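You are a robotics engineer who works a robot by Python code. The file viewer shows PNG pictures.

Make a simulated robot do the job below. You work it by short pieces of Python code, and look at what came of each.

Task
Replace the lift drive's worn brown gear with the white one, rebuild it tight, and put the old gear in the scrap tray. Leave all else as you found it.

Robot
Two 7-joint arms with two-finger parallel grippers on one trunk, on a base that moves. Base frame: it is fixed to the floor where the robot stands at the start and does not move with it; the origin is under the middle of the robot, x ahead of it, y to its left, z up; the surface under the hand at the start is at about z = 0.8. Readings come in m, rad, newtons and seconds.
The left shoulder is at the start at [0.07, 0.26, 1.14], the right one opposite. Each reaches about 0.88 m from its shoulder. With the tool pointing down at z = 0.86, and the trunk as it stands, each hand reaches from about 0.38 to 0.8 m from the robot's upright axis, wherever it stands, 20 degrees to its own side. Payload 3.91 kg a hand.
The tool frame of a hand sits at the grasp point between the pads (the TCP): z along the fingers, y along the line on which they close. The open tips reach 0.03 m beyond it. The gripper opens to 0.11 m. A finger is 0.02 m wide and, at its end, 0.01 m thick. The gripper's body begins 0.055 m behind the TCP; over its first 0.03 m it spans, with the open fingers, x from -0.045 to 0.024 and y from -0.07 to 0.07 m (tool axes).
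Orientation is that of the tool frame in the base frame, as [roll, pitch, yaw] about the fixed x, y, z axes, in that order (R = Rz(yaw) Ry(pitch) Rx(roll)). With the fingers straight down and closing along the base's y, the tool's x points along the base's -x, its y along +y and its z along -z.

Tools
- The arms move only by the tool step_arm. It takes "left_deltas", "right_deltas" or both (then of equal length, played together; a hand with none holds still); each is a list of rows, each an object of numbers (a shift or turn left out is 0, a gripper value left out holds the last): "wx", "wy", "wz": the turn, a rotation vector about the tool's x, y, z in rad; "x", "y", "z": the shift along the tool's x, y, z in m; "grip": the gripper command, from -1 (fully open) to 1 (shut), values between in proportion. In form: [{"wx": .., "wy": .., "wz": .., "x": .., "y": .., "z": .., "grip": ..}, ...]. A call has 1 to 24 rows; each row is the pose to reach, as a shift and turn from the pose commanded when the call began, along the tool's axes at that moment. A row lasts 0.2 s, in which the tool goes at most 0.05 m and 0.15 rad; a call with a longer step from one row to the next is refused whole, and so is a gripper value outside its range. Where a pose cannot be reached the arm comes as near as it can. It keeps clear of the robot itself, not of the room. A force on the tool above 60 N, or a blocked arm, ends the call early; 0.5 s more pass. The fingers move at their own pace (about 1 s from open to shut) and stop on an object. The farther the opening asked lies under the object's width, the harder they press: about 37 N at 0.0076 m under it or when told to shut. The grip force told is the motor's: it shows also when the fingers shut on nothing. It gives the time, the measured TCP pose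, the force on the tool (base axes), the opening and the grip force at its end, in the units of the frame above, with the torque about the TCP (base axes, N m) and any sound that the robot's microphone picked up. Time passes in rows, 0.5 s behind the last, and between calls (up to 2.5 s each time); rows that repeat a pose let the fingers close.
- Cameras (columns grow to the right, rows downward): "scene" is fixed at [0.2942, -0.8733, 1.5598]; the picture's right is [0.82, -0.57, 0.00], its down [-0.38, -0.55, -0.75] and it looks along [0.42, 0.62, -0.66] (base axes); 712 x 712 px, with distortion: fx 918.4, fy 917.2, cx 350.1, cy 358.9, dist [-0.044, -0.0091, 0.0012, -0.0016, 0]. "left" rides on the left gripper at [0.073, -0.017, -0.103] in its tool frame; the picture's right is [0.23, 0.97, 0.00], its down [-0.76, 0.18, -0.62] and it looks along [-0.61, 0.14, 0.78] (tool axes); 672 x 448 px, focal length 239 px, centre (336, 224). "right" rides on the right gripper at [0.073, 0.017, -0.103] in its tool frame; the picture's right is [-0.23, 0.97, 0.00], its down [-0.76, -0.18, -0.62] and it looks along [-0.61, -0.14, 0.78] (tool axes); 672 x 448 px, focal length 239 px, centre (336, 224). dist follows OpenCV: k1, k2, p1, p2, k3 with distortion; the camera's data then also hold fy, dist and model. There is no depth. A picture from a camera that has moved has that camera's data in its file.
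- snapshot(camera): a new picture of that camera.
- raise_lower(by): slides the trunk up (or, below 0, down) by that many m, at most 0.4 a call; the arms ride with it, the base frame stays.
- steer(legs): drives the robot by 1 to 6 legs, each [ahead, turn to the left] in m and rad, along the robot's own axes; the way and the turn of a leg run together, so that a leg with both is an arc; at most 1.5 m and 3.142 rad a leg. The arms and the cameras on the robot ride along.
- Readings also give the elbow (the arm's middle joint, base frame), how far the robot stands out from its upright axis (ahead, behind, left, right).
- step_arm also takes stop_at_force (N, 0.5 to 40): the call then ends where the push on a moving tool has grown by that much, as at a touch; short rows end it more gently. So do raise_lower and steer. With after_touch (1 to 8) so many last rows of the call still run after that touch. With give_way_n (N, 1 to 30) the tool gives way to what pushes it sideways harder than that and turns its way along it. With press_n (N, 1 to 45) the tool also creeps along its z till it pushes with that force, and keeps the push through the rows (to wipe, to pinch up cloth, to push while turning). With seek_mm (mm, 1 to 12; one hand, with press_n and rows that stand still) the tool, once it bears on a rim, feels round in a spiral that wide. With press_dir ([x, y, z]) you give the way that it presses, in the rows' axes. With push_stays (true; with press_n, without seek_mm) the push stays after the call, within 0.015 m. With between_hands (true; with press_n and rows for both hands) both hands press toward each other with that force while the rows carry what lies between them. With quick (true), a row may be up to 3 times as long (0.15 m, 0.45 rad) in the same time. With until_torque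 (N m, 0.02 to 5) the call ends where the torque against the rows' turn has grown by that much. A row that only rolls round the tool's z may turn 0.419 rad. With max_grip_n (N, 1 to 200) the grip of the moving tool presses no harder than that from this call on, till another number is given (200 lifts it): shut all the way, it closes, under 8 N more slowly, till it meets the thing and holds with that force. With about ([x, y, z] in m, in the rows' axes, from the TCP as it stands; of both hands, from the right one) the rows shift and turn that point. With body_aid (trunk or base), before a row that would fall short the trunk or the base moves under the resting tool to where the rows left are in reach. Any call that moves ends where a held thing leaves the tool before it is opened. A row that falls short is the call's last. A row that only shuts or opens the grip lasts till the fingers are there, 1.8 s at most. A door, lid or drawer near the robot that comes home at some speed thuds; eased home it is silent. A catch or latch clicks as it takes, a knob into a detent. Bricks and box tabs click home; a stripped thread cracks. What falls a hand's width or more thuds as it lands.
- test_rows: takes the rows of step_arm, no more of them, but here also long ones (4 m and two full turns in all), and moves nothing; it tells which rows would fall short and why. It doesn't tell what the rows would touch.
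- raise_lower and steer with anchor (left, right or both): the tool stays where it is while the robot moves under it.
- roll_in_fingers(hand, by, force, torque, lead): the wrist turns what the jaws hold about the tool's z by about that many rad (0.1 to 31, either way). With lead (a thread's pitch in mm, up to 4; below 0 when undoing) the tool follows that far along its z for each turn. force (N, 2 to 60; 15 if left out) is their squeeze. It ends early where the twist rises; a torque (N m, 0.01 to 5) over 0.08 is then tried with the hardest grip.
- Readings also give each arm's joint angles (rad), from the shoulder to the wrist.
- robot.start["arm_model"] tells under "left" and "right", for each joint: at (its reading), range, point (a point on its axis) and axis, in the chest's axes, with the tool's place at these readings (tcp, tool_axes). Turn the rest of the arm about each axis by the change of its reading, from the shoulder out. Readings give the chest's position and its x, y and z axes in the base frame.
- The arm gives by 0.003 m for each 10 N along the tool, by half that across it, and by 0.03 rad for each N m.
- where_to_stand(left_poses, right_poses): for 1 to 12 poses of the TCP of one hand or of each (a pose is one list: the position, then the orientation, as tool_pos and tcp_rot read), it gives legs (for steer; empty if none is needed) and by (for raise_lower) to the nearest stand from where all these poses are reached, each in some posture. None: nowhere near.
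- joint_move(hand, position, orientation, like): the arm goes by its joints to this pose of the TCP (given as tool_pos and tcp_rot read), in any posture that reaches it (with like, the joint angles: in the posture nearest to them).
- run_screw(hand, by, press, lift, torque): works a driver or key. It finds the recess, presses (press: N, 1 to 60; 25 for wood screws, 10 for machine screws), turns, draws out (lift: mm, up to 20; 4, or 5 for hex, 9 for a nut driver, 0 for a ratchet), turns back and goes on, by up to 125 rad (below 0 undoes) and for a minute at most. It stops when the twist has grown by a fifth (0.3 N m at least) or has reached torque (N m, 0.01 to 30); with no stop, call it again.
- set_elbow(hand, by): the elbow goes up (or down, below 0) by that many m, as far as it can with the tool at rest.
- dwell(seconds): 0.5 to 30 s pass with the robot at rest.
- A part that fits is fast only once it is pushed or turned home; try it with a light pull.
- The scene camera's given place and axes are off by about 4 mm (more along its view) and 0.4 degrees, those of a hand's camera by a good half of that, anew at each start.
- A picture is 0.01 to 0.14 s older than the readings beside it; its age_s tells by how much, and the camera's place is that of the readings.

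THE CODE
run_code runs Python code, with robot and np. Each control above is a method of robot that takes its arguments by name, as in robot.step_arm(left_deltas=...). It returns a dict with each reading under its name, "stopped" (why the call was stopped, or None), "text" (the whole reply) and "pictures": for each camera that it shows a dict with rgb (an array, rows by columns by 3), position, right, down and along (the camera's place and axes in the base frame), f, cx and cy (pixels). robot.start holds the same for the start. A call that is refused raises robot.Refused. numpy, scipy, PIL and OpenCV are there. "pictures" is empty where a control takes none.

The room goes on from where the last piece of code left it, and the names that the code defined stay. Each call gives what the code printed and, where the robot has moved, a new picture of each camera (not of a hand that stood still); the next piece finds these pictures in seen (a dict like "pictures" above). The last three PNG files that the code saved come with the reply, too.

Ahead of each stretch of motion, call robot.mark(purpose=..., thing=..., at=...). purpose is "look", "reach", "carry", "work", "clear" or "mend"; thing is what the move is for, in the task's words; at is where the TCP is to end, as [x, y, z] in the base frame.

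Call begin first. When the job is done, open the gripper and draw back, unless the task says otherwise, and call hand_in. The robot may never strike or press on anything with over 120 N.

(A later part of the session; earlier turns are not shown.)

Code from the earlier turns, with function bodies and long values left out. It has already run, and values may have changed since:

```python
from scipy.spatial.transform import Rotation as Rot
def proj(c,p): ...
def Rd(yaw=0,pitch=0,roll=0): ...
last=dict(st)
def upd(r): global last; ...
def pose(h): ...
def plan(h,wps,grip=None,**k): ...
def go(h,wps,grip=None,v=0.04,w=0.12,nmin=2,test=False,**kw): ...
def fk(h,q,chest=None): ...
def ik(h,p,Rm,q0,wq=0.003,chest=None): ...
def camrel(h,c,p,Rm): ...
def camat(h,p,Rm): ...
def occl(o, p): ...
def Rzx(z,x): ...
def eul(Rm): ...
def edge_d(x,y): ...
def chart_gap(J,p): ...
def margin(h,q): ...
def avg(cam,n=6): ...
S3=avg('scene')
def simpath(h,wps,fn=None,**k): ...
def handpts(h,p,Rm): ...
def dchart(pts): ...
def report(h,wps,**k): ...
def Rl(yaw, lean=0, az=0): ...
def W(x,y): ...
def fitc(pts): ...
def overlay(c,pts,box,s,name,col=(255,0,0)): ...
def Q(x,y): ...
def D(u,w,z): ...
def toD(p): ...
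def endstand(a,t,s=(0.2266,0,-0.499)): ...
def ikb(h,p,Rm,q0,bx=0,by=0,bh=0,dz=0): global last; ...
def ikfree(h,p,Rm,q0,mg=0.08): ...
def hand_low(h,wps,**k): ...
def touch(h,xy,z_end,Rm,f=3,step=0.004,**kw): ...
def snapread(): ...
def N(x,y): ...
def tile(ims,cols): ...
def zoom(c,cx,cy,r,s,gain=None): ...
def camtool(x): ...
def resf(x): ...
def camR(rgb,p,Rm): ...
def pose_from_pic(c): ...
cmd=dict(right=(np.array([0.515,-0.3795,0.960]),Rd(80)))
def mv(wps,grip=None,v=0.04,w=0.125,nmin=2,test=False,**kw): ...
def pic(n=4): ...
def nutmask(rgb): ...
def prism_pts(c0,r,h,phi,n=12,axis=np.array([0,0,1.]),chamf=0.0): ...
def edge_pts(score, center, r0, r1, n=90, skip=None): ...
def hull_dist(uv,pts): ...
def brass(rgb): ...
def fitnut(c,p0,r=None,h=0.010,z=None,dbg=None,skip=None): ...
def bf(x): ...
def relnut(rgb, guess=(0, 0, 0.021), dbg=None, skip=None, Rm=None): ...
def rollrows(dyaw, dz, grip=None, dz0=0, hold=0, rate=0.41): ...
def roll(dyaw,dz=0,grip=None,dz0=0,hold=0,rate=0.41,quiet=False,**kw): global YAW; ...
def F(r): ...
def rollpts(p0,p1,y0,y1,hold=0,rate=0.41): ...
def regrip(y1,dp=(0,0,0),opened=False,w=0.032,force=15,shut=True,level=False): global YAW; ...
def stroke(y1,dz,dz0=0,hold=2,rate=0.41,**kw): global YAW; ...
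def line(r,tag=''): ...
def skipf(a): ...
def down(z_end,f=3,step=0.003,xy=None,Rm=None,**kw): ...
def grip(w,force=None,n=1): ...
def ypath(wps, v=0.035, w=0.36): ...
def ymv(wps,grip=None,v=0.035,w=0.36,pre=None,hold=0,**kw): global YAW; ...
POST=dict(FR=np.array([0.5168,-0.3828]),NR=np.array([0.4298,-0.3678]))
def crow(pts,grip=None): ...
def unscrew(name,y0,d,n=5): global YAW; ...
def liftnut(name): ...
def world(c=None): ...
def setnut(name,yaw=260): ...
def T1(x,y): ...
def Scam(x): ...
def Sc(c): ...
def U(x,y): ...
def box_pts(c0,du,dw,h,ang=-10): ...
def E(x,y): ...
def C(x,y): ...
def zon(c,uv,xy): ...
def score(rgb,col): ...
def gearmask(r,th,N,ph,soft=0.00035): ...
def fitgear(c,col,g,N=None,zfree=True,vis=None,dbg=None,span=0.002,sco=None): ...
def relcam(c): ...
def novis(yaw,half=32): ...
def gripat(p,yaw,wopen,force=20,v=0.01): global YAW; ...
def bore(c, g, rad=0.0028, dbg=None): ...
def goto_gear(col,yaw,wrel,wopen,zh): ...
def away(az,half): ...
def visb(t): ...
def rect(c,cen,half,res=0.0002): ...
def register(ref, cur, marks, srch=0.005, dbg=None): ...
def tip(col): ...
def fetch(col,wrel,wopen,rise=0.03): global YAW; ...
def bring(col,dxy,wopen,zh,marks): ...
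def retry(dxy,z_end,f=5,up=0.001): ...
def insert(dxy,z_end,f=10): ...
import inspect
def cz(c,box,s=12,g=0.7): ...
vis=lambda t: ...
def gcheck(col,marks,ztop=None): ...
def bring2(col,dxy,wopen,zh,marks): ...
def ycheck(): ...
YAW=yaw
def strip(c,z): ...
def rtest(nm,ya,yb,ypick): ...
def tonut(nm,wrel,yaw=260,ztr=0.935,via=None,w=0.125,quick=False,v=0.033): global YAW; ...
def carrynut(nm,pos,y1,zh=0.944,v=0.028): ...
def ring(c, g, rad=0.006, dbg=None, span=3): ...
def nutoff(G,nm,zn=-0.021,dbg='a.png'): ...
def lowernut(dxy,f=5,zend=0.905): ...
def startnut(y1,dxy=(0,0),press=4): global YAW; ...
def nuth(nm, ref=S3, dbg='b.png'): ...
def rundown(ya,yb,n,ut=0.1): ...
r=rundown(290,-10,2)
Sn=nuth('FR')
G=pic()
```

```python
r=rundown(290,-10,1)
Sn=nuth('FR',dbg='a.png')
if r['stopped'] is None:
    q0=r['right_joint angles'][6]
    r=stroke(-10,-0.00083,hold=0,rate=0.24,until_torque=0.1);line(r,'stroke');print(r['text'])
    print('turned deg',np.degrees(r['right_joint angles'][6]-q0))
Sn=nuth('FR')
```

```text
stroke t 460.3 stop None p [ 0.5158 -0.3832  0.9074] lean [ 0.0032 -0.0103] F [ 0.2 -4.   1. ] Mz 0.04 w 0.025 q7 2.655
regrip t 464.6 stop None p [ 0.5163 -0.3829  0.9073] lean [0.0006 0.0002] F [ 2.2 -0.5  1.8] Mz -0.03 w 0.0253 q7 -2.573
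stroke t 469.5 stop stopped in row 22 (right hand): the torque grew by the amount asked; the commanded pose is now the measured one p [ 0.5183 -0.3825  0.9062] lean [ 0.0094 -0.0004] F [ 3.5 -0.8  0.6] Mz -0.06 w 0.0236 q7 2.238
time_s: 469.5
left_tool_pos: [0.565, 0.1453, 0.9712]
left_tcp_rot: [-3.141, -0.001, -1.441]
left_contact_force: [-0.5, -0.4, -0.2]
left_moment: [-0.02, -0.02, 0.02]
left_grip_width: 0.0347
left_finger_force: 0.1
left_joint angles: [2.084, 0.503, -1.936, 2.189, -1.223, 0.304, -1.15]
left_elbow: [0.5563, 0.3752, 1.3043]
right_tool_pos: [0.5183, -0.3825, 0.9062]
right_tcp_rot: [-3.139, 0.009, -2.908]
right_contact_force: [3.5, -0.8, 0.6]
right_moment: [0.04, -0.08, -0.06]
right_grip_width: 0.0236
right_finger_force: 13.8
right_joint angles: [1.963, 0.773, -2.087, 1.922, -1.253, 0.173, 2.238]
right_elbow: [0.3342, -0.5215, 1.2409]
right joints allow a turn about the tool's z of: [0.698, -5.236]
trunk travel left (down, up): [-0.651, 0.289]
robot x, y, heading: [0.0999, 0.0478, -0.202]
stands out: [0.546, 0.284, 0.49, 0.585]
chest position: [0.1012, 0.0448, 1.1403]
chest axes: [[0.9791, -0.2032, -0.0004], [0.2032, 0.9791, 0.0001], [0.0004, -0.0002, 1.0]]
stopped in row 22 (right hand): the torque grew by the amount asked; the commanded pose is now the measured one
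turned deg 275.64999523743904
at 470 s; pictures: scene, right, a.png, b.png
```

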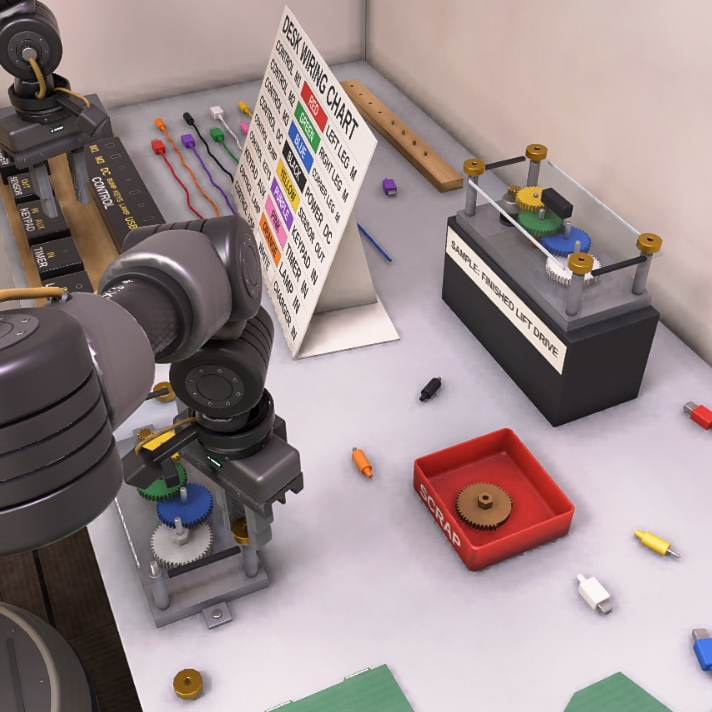

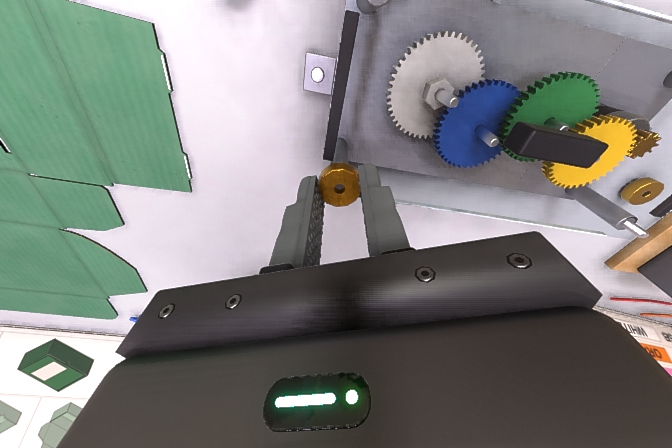

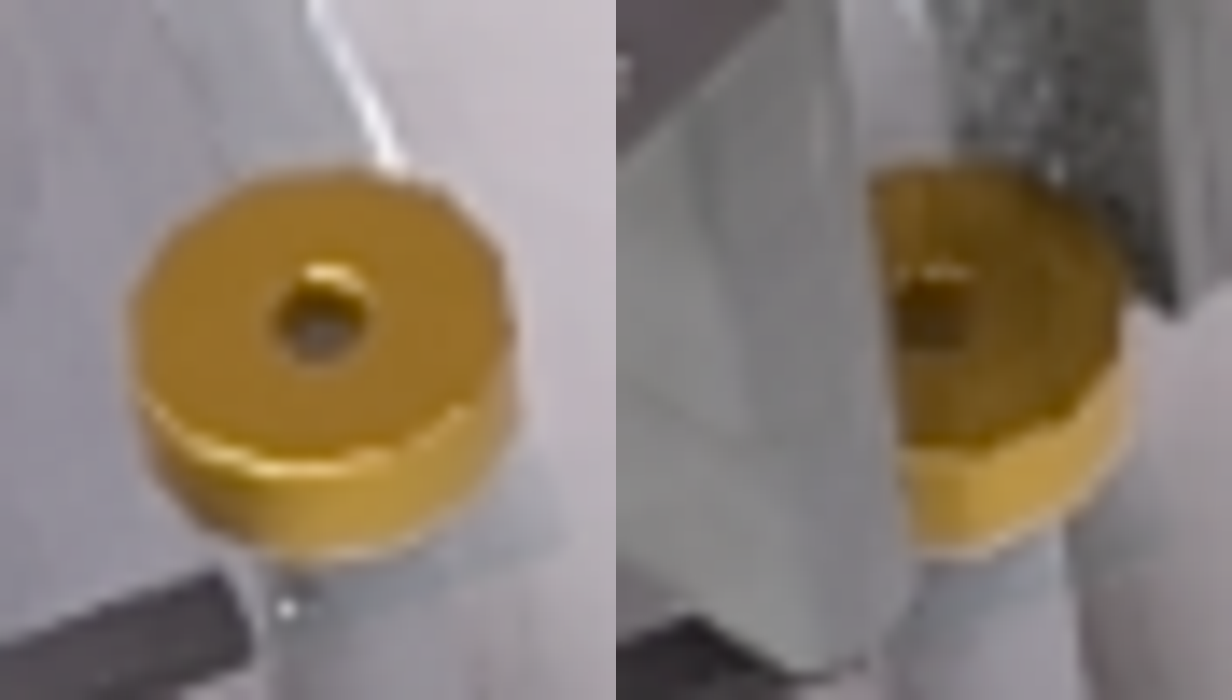

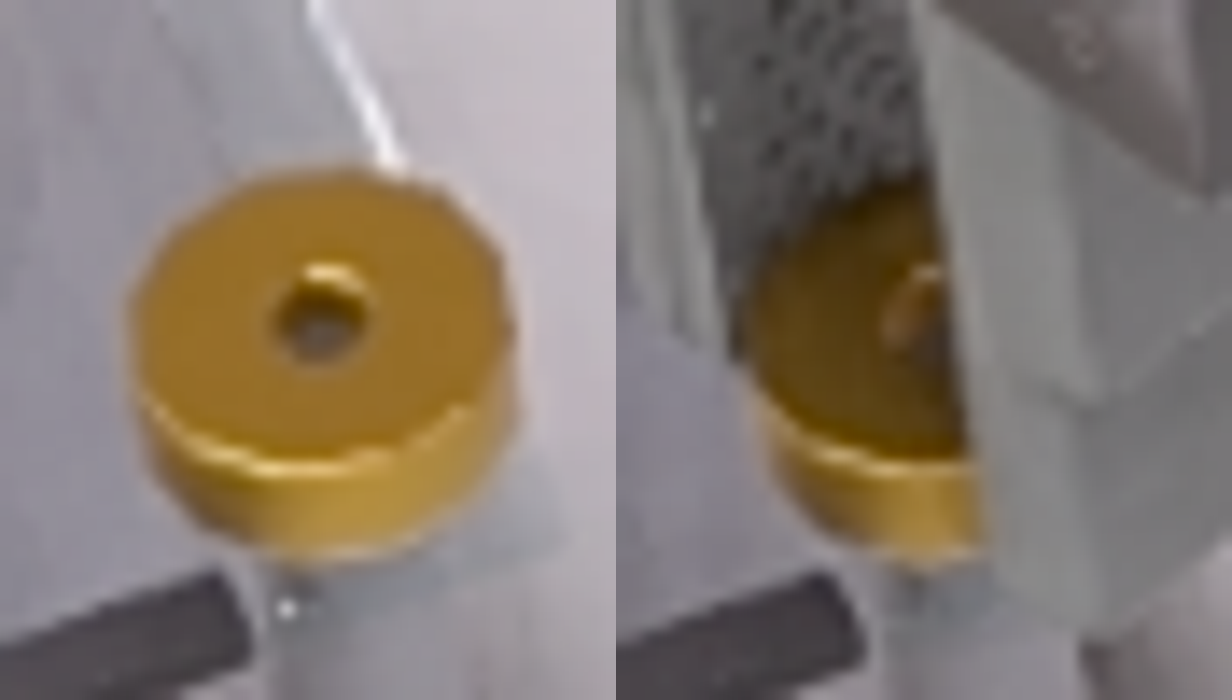

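```python
def resync():
    global YAW
    p,Rm=pose('right');y=(np.degrees(last['right_tcp_rot'][2])+180)%360
    q7=last['right_joint angles'][6]
    if q7>1.5 and y>270: y-=360
    if q7<-1.5 and y<90: y+=360
    YAW=y;cmd['right']=(world(),Rm);return y
def snug(ut=0.25,n=12,step=0.04,force=30):
    y0=resync()
    rows=[dict(grip=1)]+[dict(wz=step*(k+1),grip=1) for k in range(n)]
    r=upd(robot.step_arm(right_deltas=rows,max_grip_n=force,until_torque=ut));line(r,'snug')
    y1=resync();print('   turned deg %.1f'%(y0-y1),'M',r['right_moment'],'gf',r['right_finger_force'],r.get('sound'),[l for l in r['text'].splitlines() if 'sound' in l or 'heard' in l]);return r
G0=avg('right',4)
r=snug()
G1_=avg('right',4)
tile([zoom(c,340,188,32,10) for c in (G0,G1_)],2).save('a.png')
```

```text
snug t 472.7 stop stopped in row 7 (right hand): the torque grew by the amount asked; the commanded pose is now the measured one p [ 0.5182 -0.3828  0.9062] lean [ 0.0101 -0.0022] F [ 2.9 -0.4  0.3] Mz -0.11 w 0.0234 q7 2.429
   turned deg 11.2 M [0.05, 0.05, -0.11] gf 28.1 None []
at 473 s; pictures: scene, right, a.png
```

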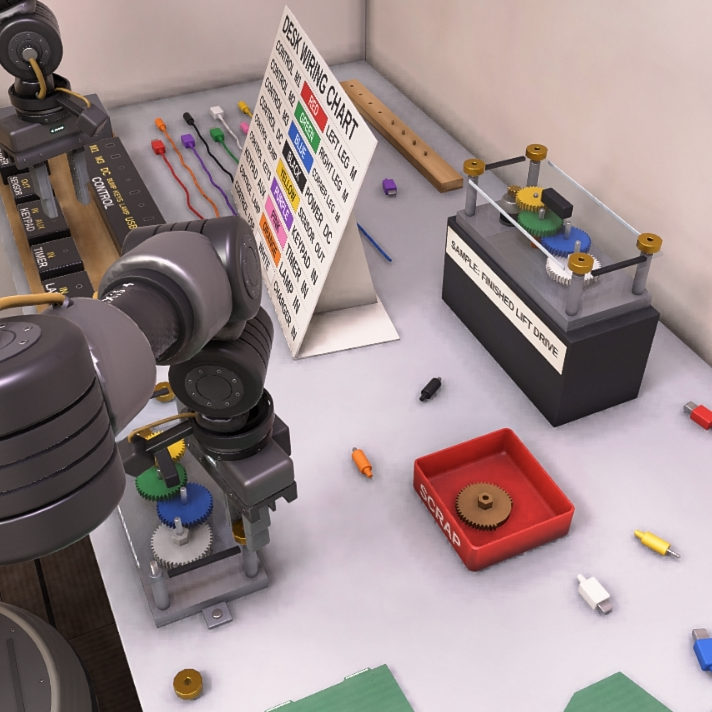

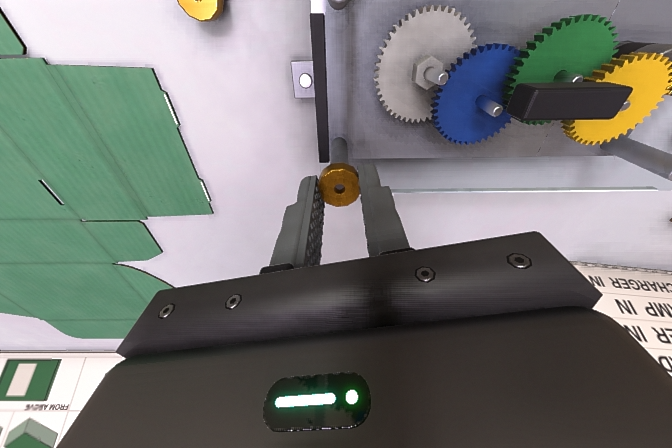

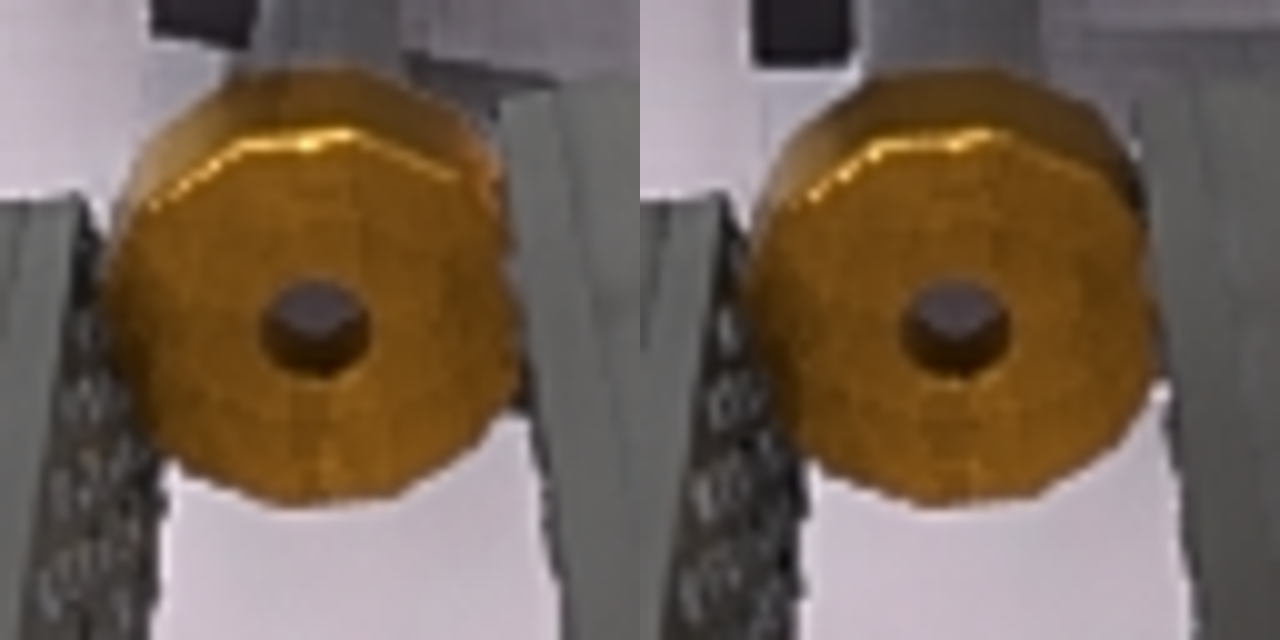

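```python
def last_turn(a=0.2,n=5,ut=0.6):
    y0=resync()
    rows=[dict(wz=a*(k+1)/n,grip=1) for k in range(n)];rows+=[rows[-1]]*2
    r=upd(robot.step_arm(right_deltas=rows,max_grip_n=30,until_torque=ut));line(r,'snug')
    y1=resync();print('   turned deg %.1f'%(y0-y1),'M',r['right_moment'],'gf',r['right_finger_force'],[l for l in r['text'].splitlines() if 'sound' in l or 'hear' in l]);return r
r=last_turn()
G2_=avg('right',4)
tile([zoom(c,340,188,32,10) for c in (G1_,G2_)],2).save('a.png')
```

```text
snug t 475.3 stop None p [ 0.5175 -0.3812  0.9061] lean [ 0.013  -0.0076] F [ 2.72 -1.65  0.93] Mz 0.26 w 0.0233 q7 2.616
   turned deg 10.7 M [0.08, -0.06, 0.26] gf 28.5 []
at 475 s; pictures: scene, right, a.png
```

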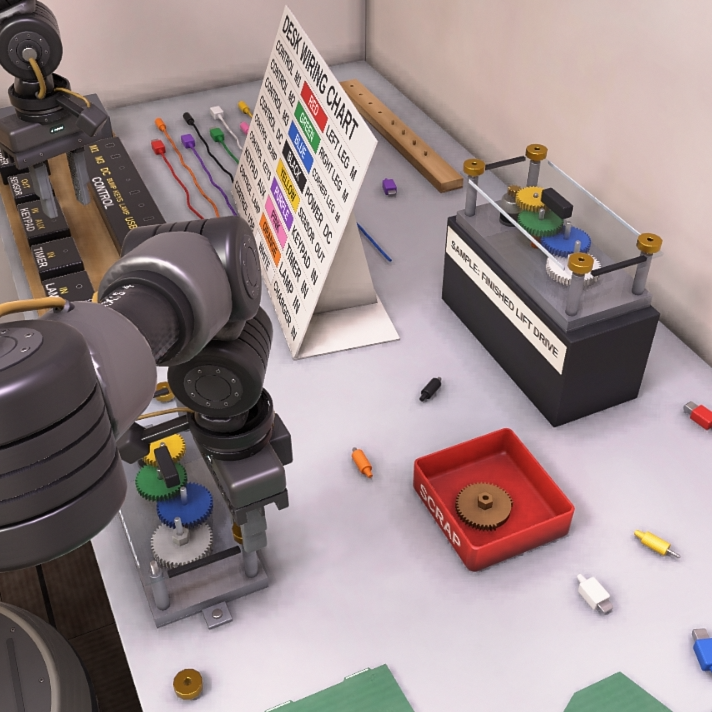

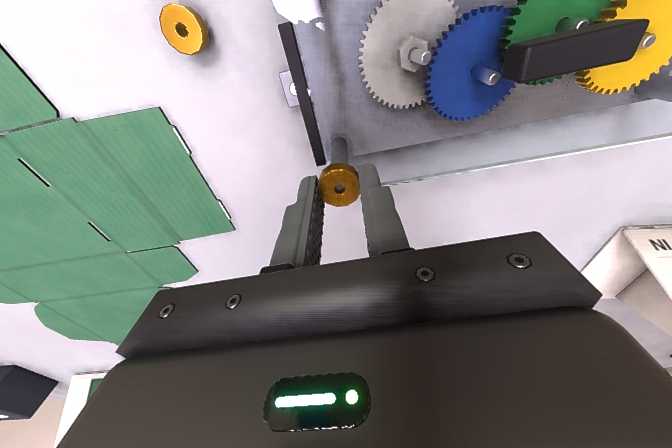

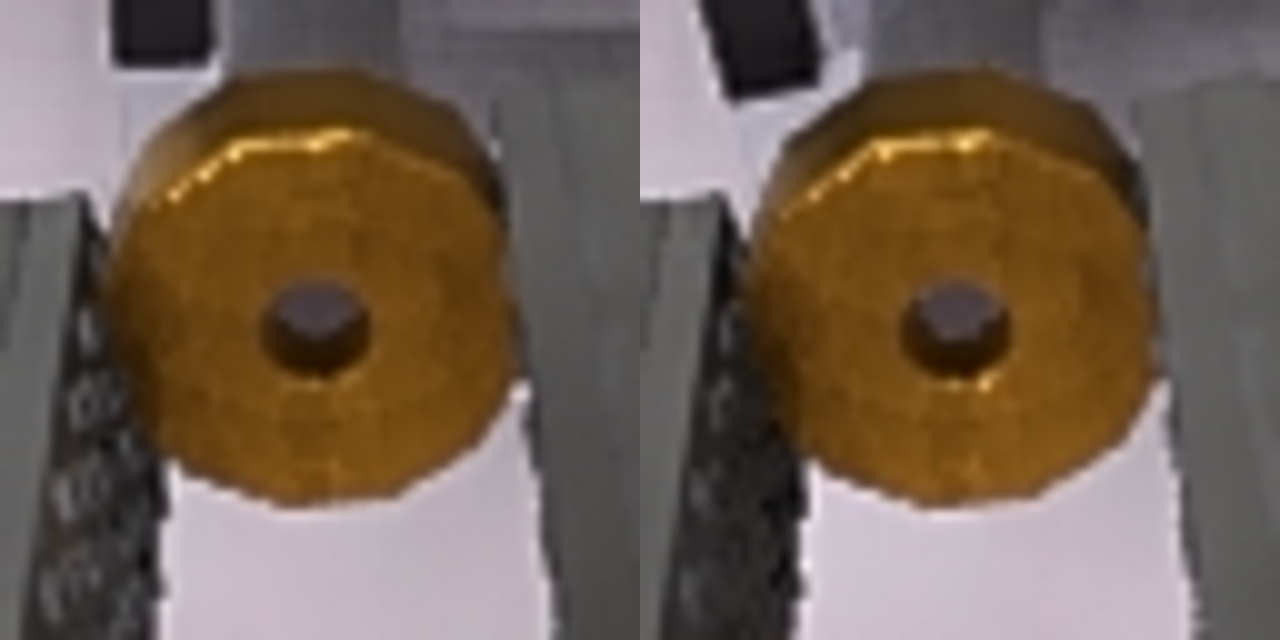

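```python
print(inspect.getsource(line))
def leanR(yaw,lean):
    z=np.array([lean[0],lean[1],-1.]);z/=np.linalg.norm(z);ax=np.cross([0,0,-1.],z)
    return Rot.from_rotvec(ax).as_matrix()@Rd(yaw)
YAW=2.2-np.degrees(0.2);cmd['right']=(np.array([0.5181,-0.3825,0.9062]),leanR(YAW,(0.0098,-0.0015)))
def last_turn(a=0.2,n=5,ut=0.6,force=30,pre=0):
    global YAW
    rows=[dict(grip=1)]*pre+[dict(wz=a*(k+1)/n,grip=1) for k in range(n)];rows+=[rows[-1]]*2
    r=upd(robot.step_arm(right_deltas=rows,max_grip_n=force,until_torque=ut));line(r,'snug')
    if r['stopped'] is None: YAW-=np.degrees(a);cmd['right']=(cmd['right'][0],cmd['right'][1]@Rot.from_rotvec([0,0,a]).as_matrix())
    else: resync()
    print('   yaw %.1f'%YAW,'M',r['right_moment'],'gf',r['right_finger_force'],[l for l in r['text'].splitlines() if 'sound' in l or 'hear' in l]);return r
r=last_turn(0.13,3,ut=0.25)
G3_=avg('right',4)
tile([zoom(c,340,188,32,10) for c in (G2_,G3_)],2).save('b.png')
assert r['stopped'] is None and 0.24<r['right_moment'][2]<0.45
NL1,pos,ph=tonut('NL',0.036,260,ztr=0.945,w=0.3,quick=True)
```

```text
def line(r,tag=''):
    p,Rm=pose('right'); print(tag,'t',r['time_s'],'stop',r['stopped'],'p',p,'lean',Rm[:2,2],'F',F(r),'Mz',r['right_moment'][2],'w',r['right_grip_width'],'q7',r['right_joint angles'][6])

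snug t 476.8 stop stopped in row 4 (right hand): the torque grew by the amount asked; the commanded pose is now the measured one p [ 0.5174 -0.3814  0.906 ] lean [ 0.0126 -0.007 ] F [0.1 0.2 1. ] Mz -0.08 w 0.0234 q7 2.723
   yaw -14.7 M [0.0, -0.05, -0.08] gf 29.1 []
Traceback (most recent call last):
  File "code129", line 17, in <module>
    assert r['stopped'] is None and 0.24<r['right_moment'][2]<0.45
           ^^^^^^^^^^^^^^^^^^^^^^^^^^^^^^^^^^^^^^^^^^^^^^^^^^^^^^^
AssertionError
at 477 s; pictures: scene, right, b.png
```

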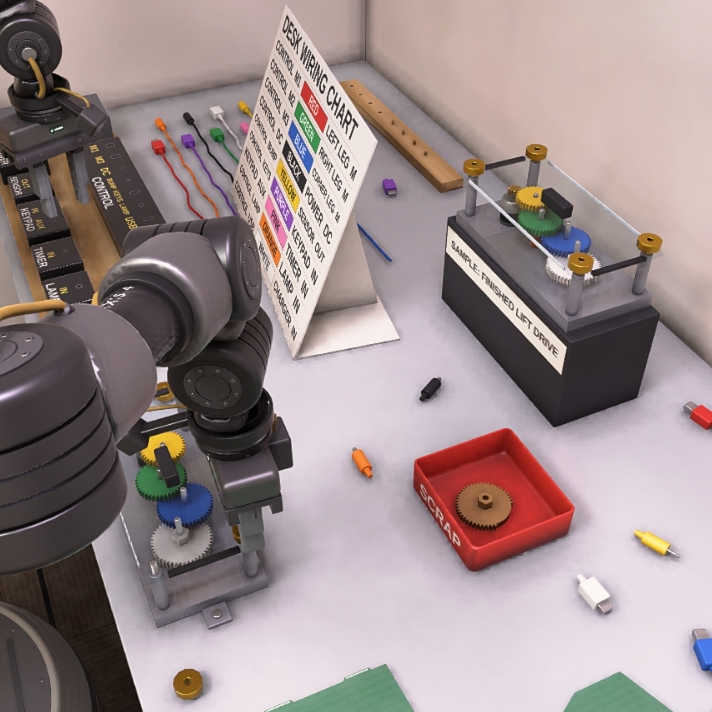

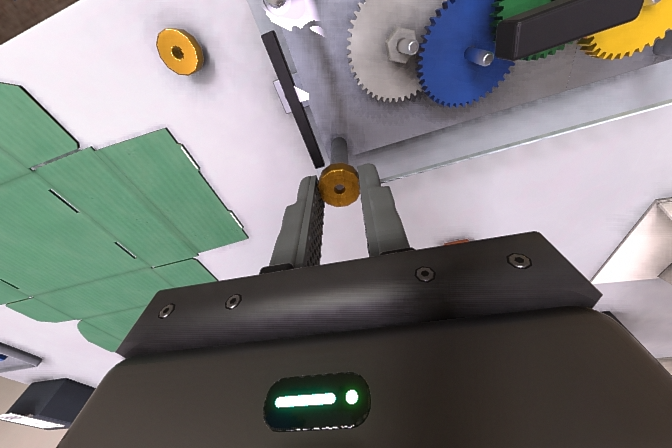

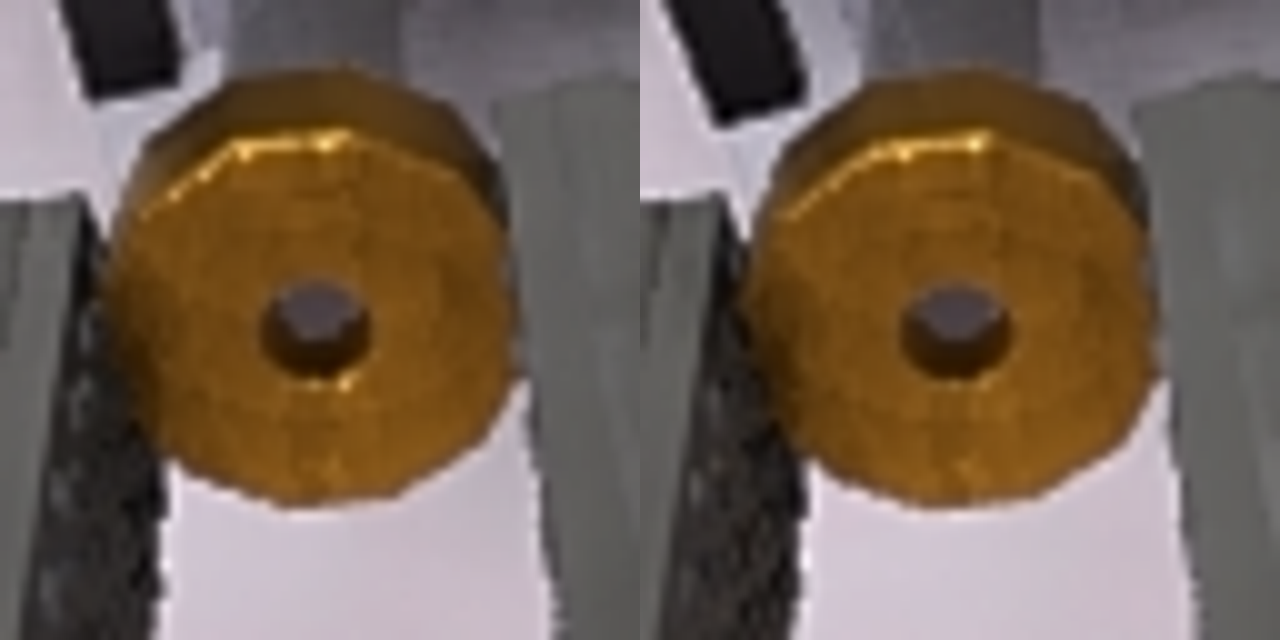

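```python
NL1,pos,ph=tonut('NL',0.036,260,ztr=0.945,w=0.3,quick=True)
print(pose('right')[0]-cmd['right'][0], last['right_tcp_rot'])
Sn=nuth('FR')
```

```text
21 every row is in reach
mv t 481.9 stop None p [ 0.4829 -0.0789  0.8554] lean [ 0.0003 -0.0021] F [ 0.   0.4 -0.9] Mz 0.03 w 0.0384 q7 -1.208
   pic pose-cmd mm [-0.9557  0.7516 -0.2616]
   nut rel mm [  1.6005   1.2567 -42.9187] phase 12.7 err 0.22
   bore mm [  2.5871   1.5836 -42.9187] px [342.4353 171.292 ] q 0.42
[-0.0008  0.001  -0.0006] [3.141, 0.002, 1.404]
at 482 s; pictures: scene, right, a.png, b.png
```

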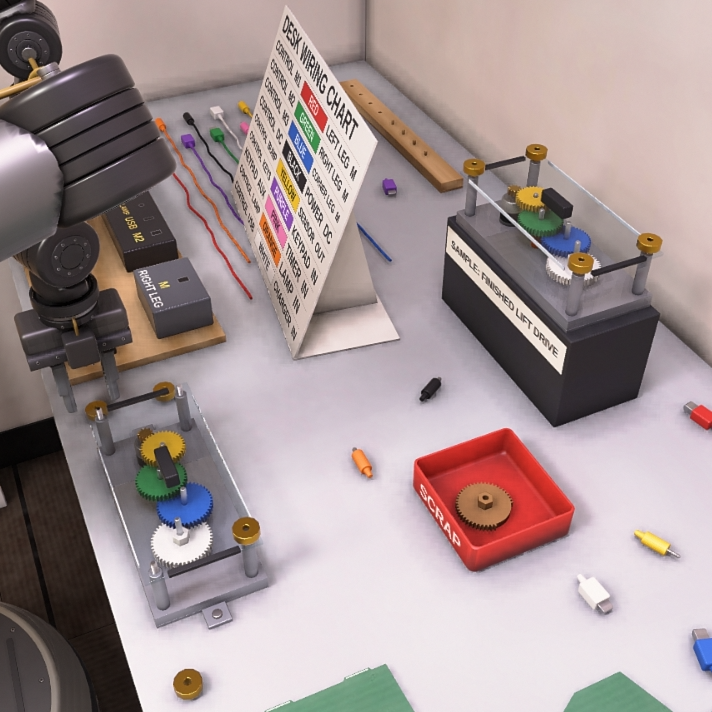

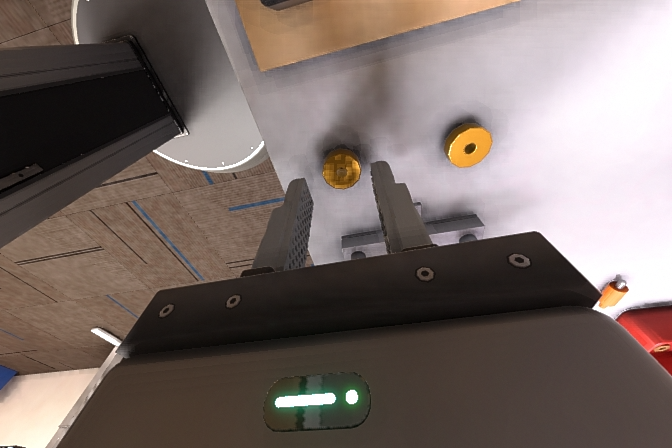

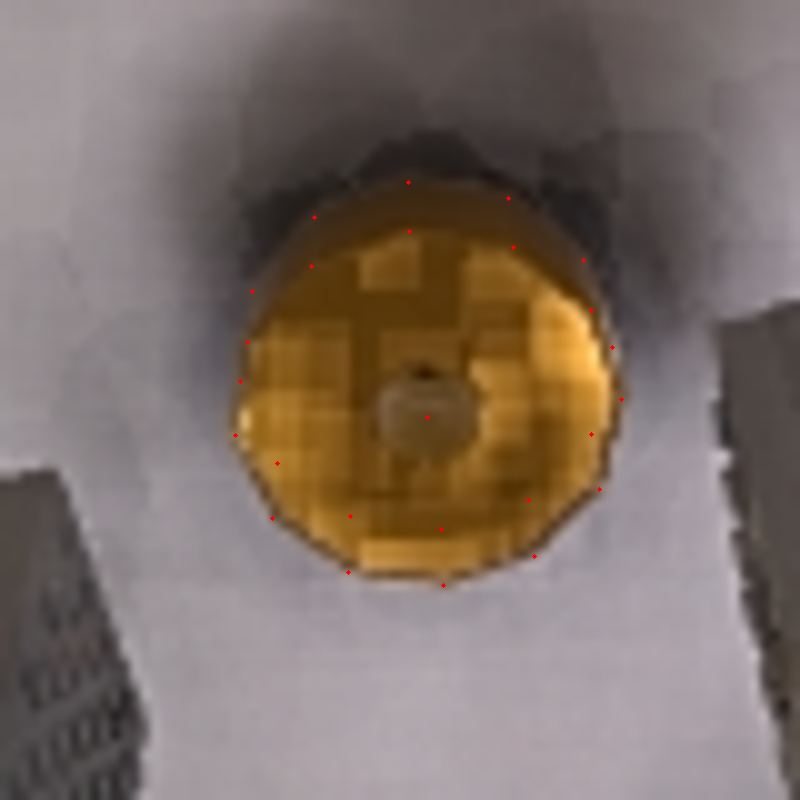

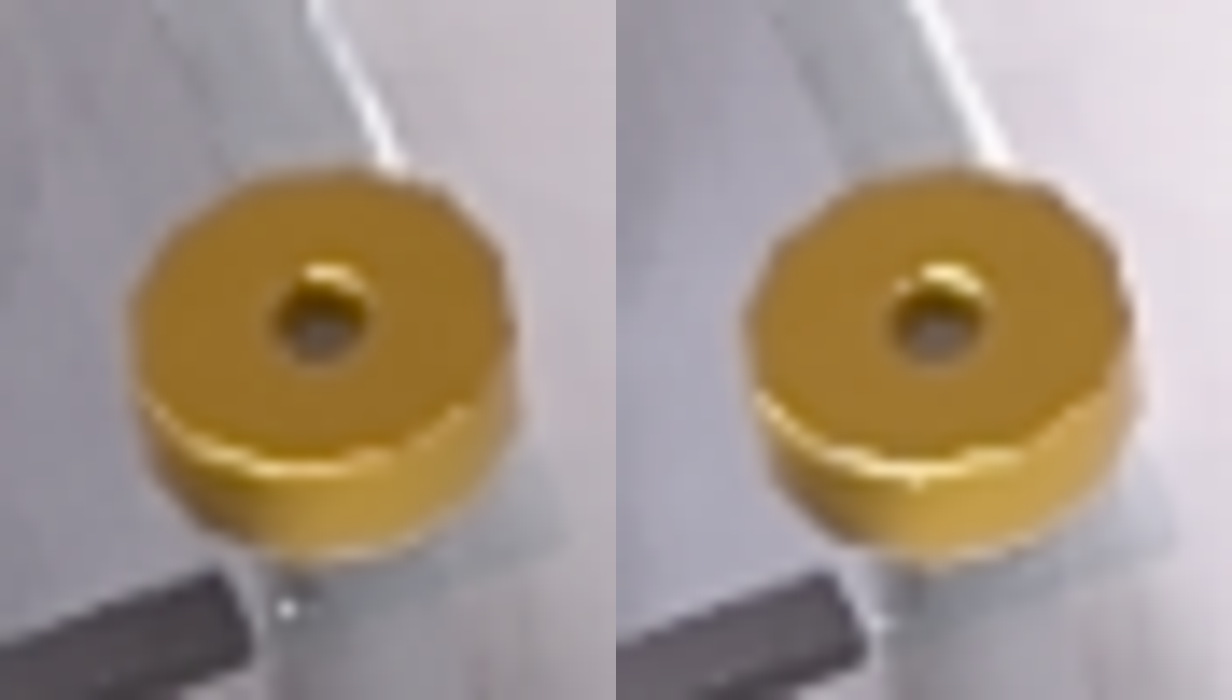

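```python
NL2,n=carrynut('NL',pos,335,v=0.02)
d=nutoff(NL2,'NL');print(d*1000)
Sn=avg('scene',10);u,v=proj(Sc(Sn),np.r_[POST['NL'],0.9]).astype(int);cz(Sn,(u-35,v-45,u+35,v+45),10).save('b.png');print(u-35,v-45)
print(proj(Sc(Sn),np.array([np.r_[POST['NL'],z] for z in (0.869,0.883,0.923)])))
```

```text
grip t 484.1 stop None p [ 0.4844 -0.0783  0.8333] lean [ 0.0003 -0.0021] F [ 0.05 -0.04 -0.02] Mz -0.01 w 0.0248 q7 -1.229
   gf 16.8
   pic pose-cmd mm [-0.7879 -0.6449 -1.0016]
   nut rel mm [ -0.2153  -0.2174 -21.1277] phase 13.4 err 0.13
mv t 487.5 stop None p [ 0.4658 -0.1546  0.9434] lean [-0.0034  0.0022] F [-0.28 -0.17 -0.27] Mz 0.01 w 0.0248 q7 -2.56
   read-cmd mm [-1.7457 -0.0642 -0.6   ]
   pic pose-cmd mm [-1.0782 -1.7106 -0.4888]
   nut rel mm [ -1.1173   0.5238 -19.1082] phase 29.0 err 0.10
   ring mm [ 470.2841 -153.7612  869.    ] r 6.58 px [342.2749 157.6681] q 0.50
cmd R nut [ -0.2353  -0.1393 -21.    ] r 13.076799383294823 post-nut mm [2.9737 0.9139]
   ring mm [ 469.7841 -152.8381  869.    ] r 6.21 px [342.8553 156.8769] q 0.44
read R nut [ -0.3105  -0.0612 -21.    ] r 13.061014932778834 post-nut mm [2.5489 1.759 ]
lag [-1.4787 -0.7227 -0.5555]
[2.7613 1.3365]
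59 350
[[100.1084 416.6011]
 [ 97.7061 407.2012]
 [ 90.596  379.3264]]
at 488 s; pictures: scene, right, a.png, b.png
```

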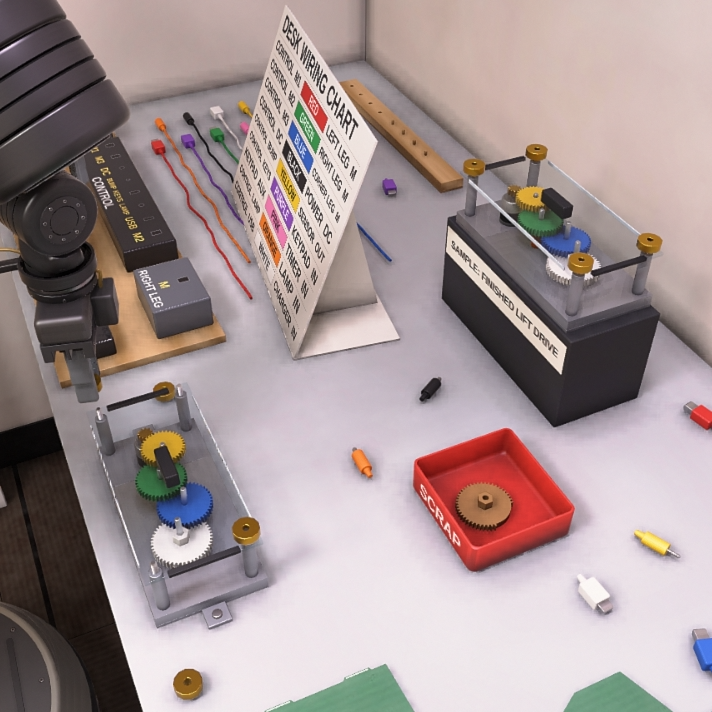

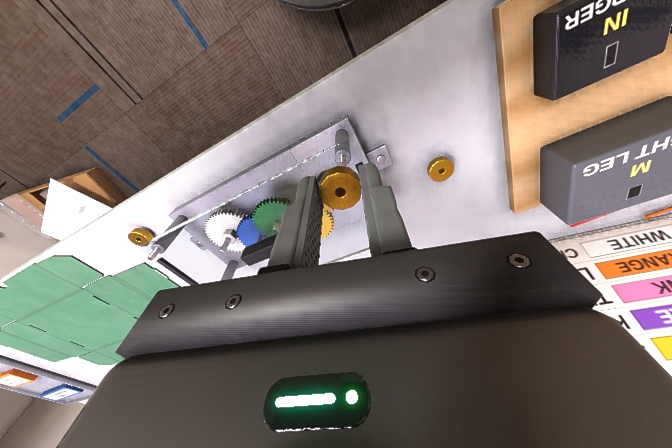

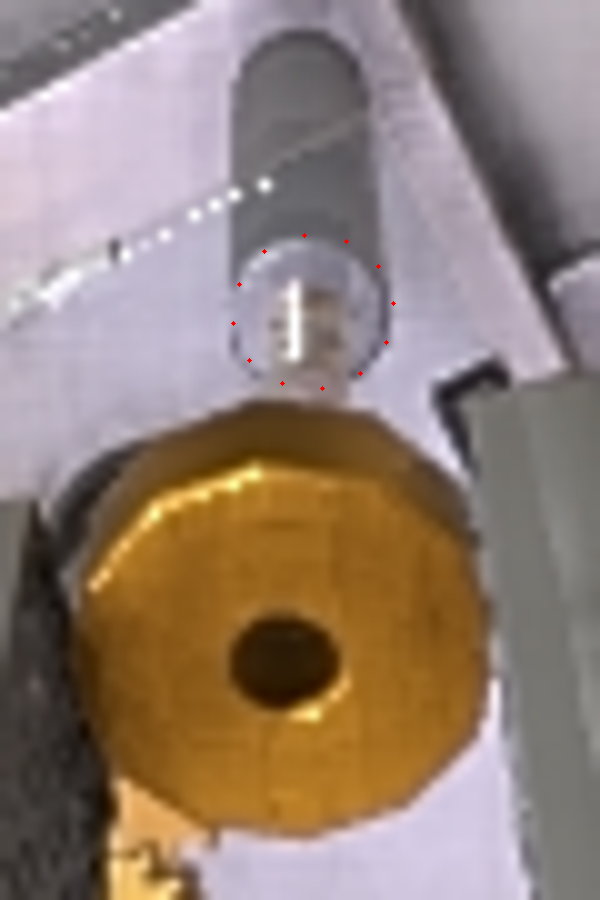

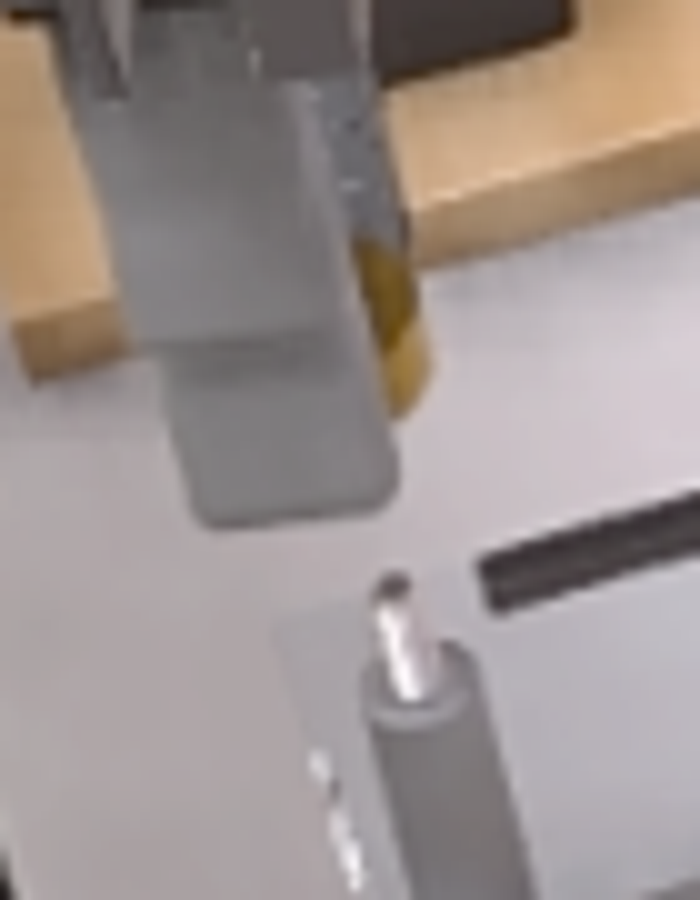

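```python
r=lowernut(np.array([0.0023,0.0012]))
NL3=pic();n,ph=relnut(NL3['rgb'],skip=skipf);print(world())
Sn=nuth('NL')
```

```text
down t 490.0 stop stopped in row 10 (right hand): the force on the tool changed by as much as was asked; the commanded pose now lies on the row's line, as far along as the tool got p [ 0.4672 -0.1543  0.91  ] lean [-0.0034 -0.0002] F [ 0.6 -0.3  1. ] Mz 0.02 w 0.0248 q7 -2.574
[ 0.4698 -0.1533  0.9098]
   pic pose-cmd mm [-1.2432 -0.8022 -0.2591]
   nut rel mm [ -0.6233   0.3567 -20.1209] phase 29.1 err 0.09
[ 0.4678 -0.1542  0.9098]
at 490 s; pictures: scene, right, b.png
```

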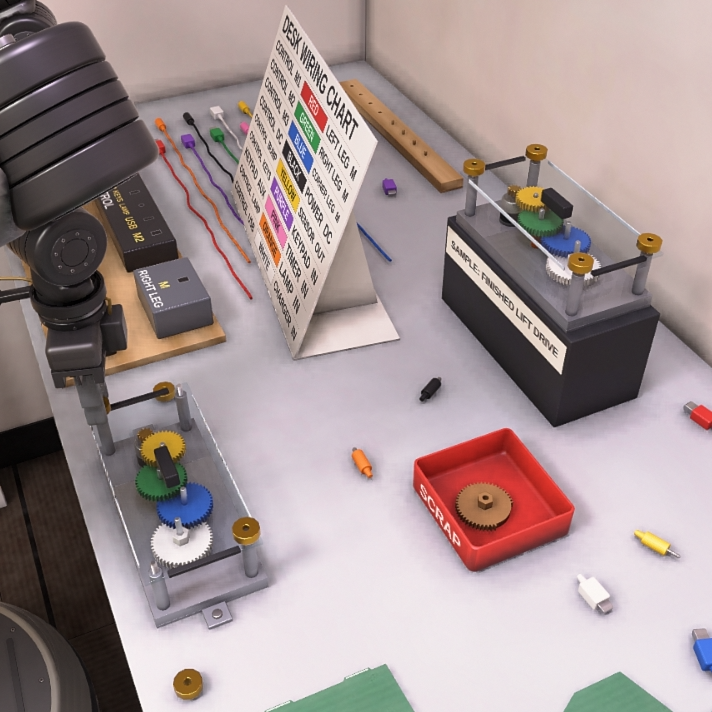

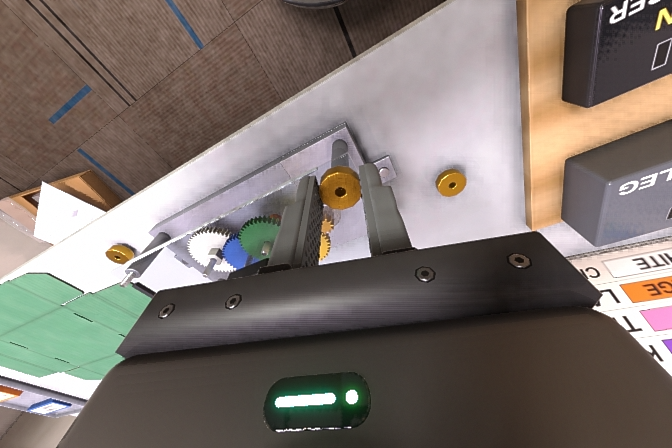

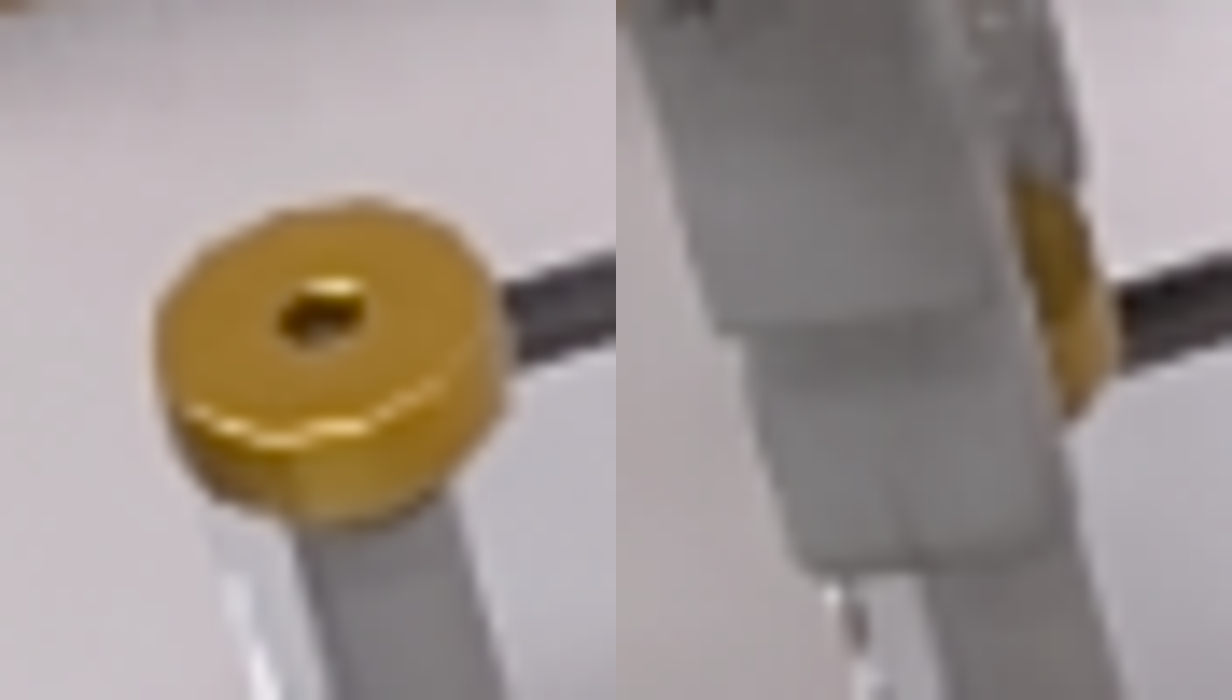

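```python
robot.mark(purpose='work',thing='thumb nut',at=[0.4677,-0.1548,0.906])
r=startnut(35,(-0.0013,-0.0008));assert r['stopped'] is None
Sn=nuth('NL',dbg='a.png')
fxy=np.array(F(r)[:2])
r=regrip(335,dp=(np.clip(fxy[0]*0.0001,-.0007,.0007),np.clip(fxy[1]*0.0001,-.0007,.0007),0.0005));line(r,'regrip')
G=pic();relnut(G['rgb'],skip=skipf);print(world(),cmd['right'][0])
r=stroke(35,-0.00083,hold=1,until_torque=0.1);line(r,'stroke')
Sn=nuth('NL')
```

```text
start t 493.5 stop None p [ 0.4685 -0.1545  0.9098] lean [0.0075 0.0033] F [ 2.9 -0.6  3.4] Mz 0.02 w 0.0248 q7 2.662
chest axes: [[0.9792, -0.2027, -0.0004], [0.2027, 0.9792, -0.0004], [0.0005, 0.0003, 1.0]]
regrip t 498.4 stop None p [ 0.4687 -0.1547  0.9095] lean [0.0025 0.0006] F [-0.7 -0.9 -0.2] Mz 0.02 w 0.0235 q7 -2.578
   pic pose-cmd mm [-1.9059 -1.0484 -1.4405]
   nut rel mm [  0.1211   0.0142 -19.0996] phase 28.8 err 0.09
[ 0.468  -0.1549  0.909 ] [ 0.4688 -0.1542  0.9098]
stroke t 502.2 stop None p [ 0.468  -0.1535  0.9079] lean [-0.0029 -0.0028] F [-1.6  0.3 -0.5] Mz 0.0 w 0.0235 q7 2.655
at 502 s; pictures: scene, right, a.png, b.png
```

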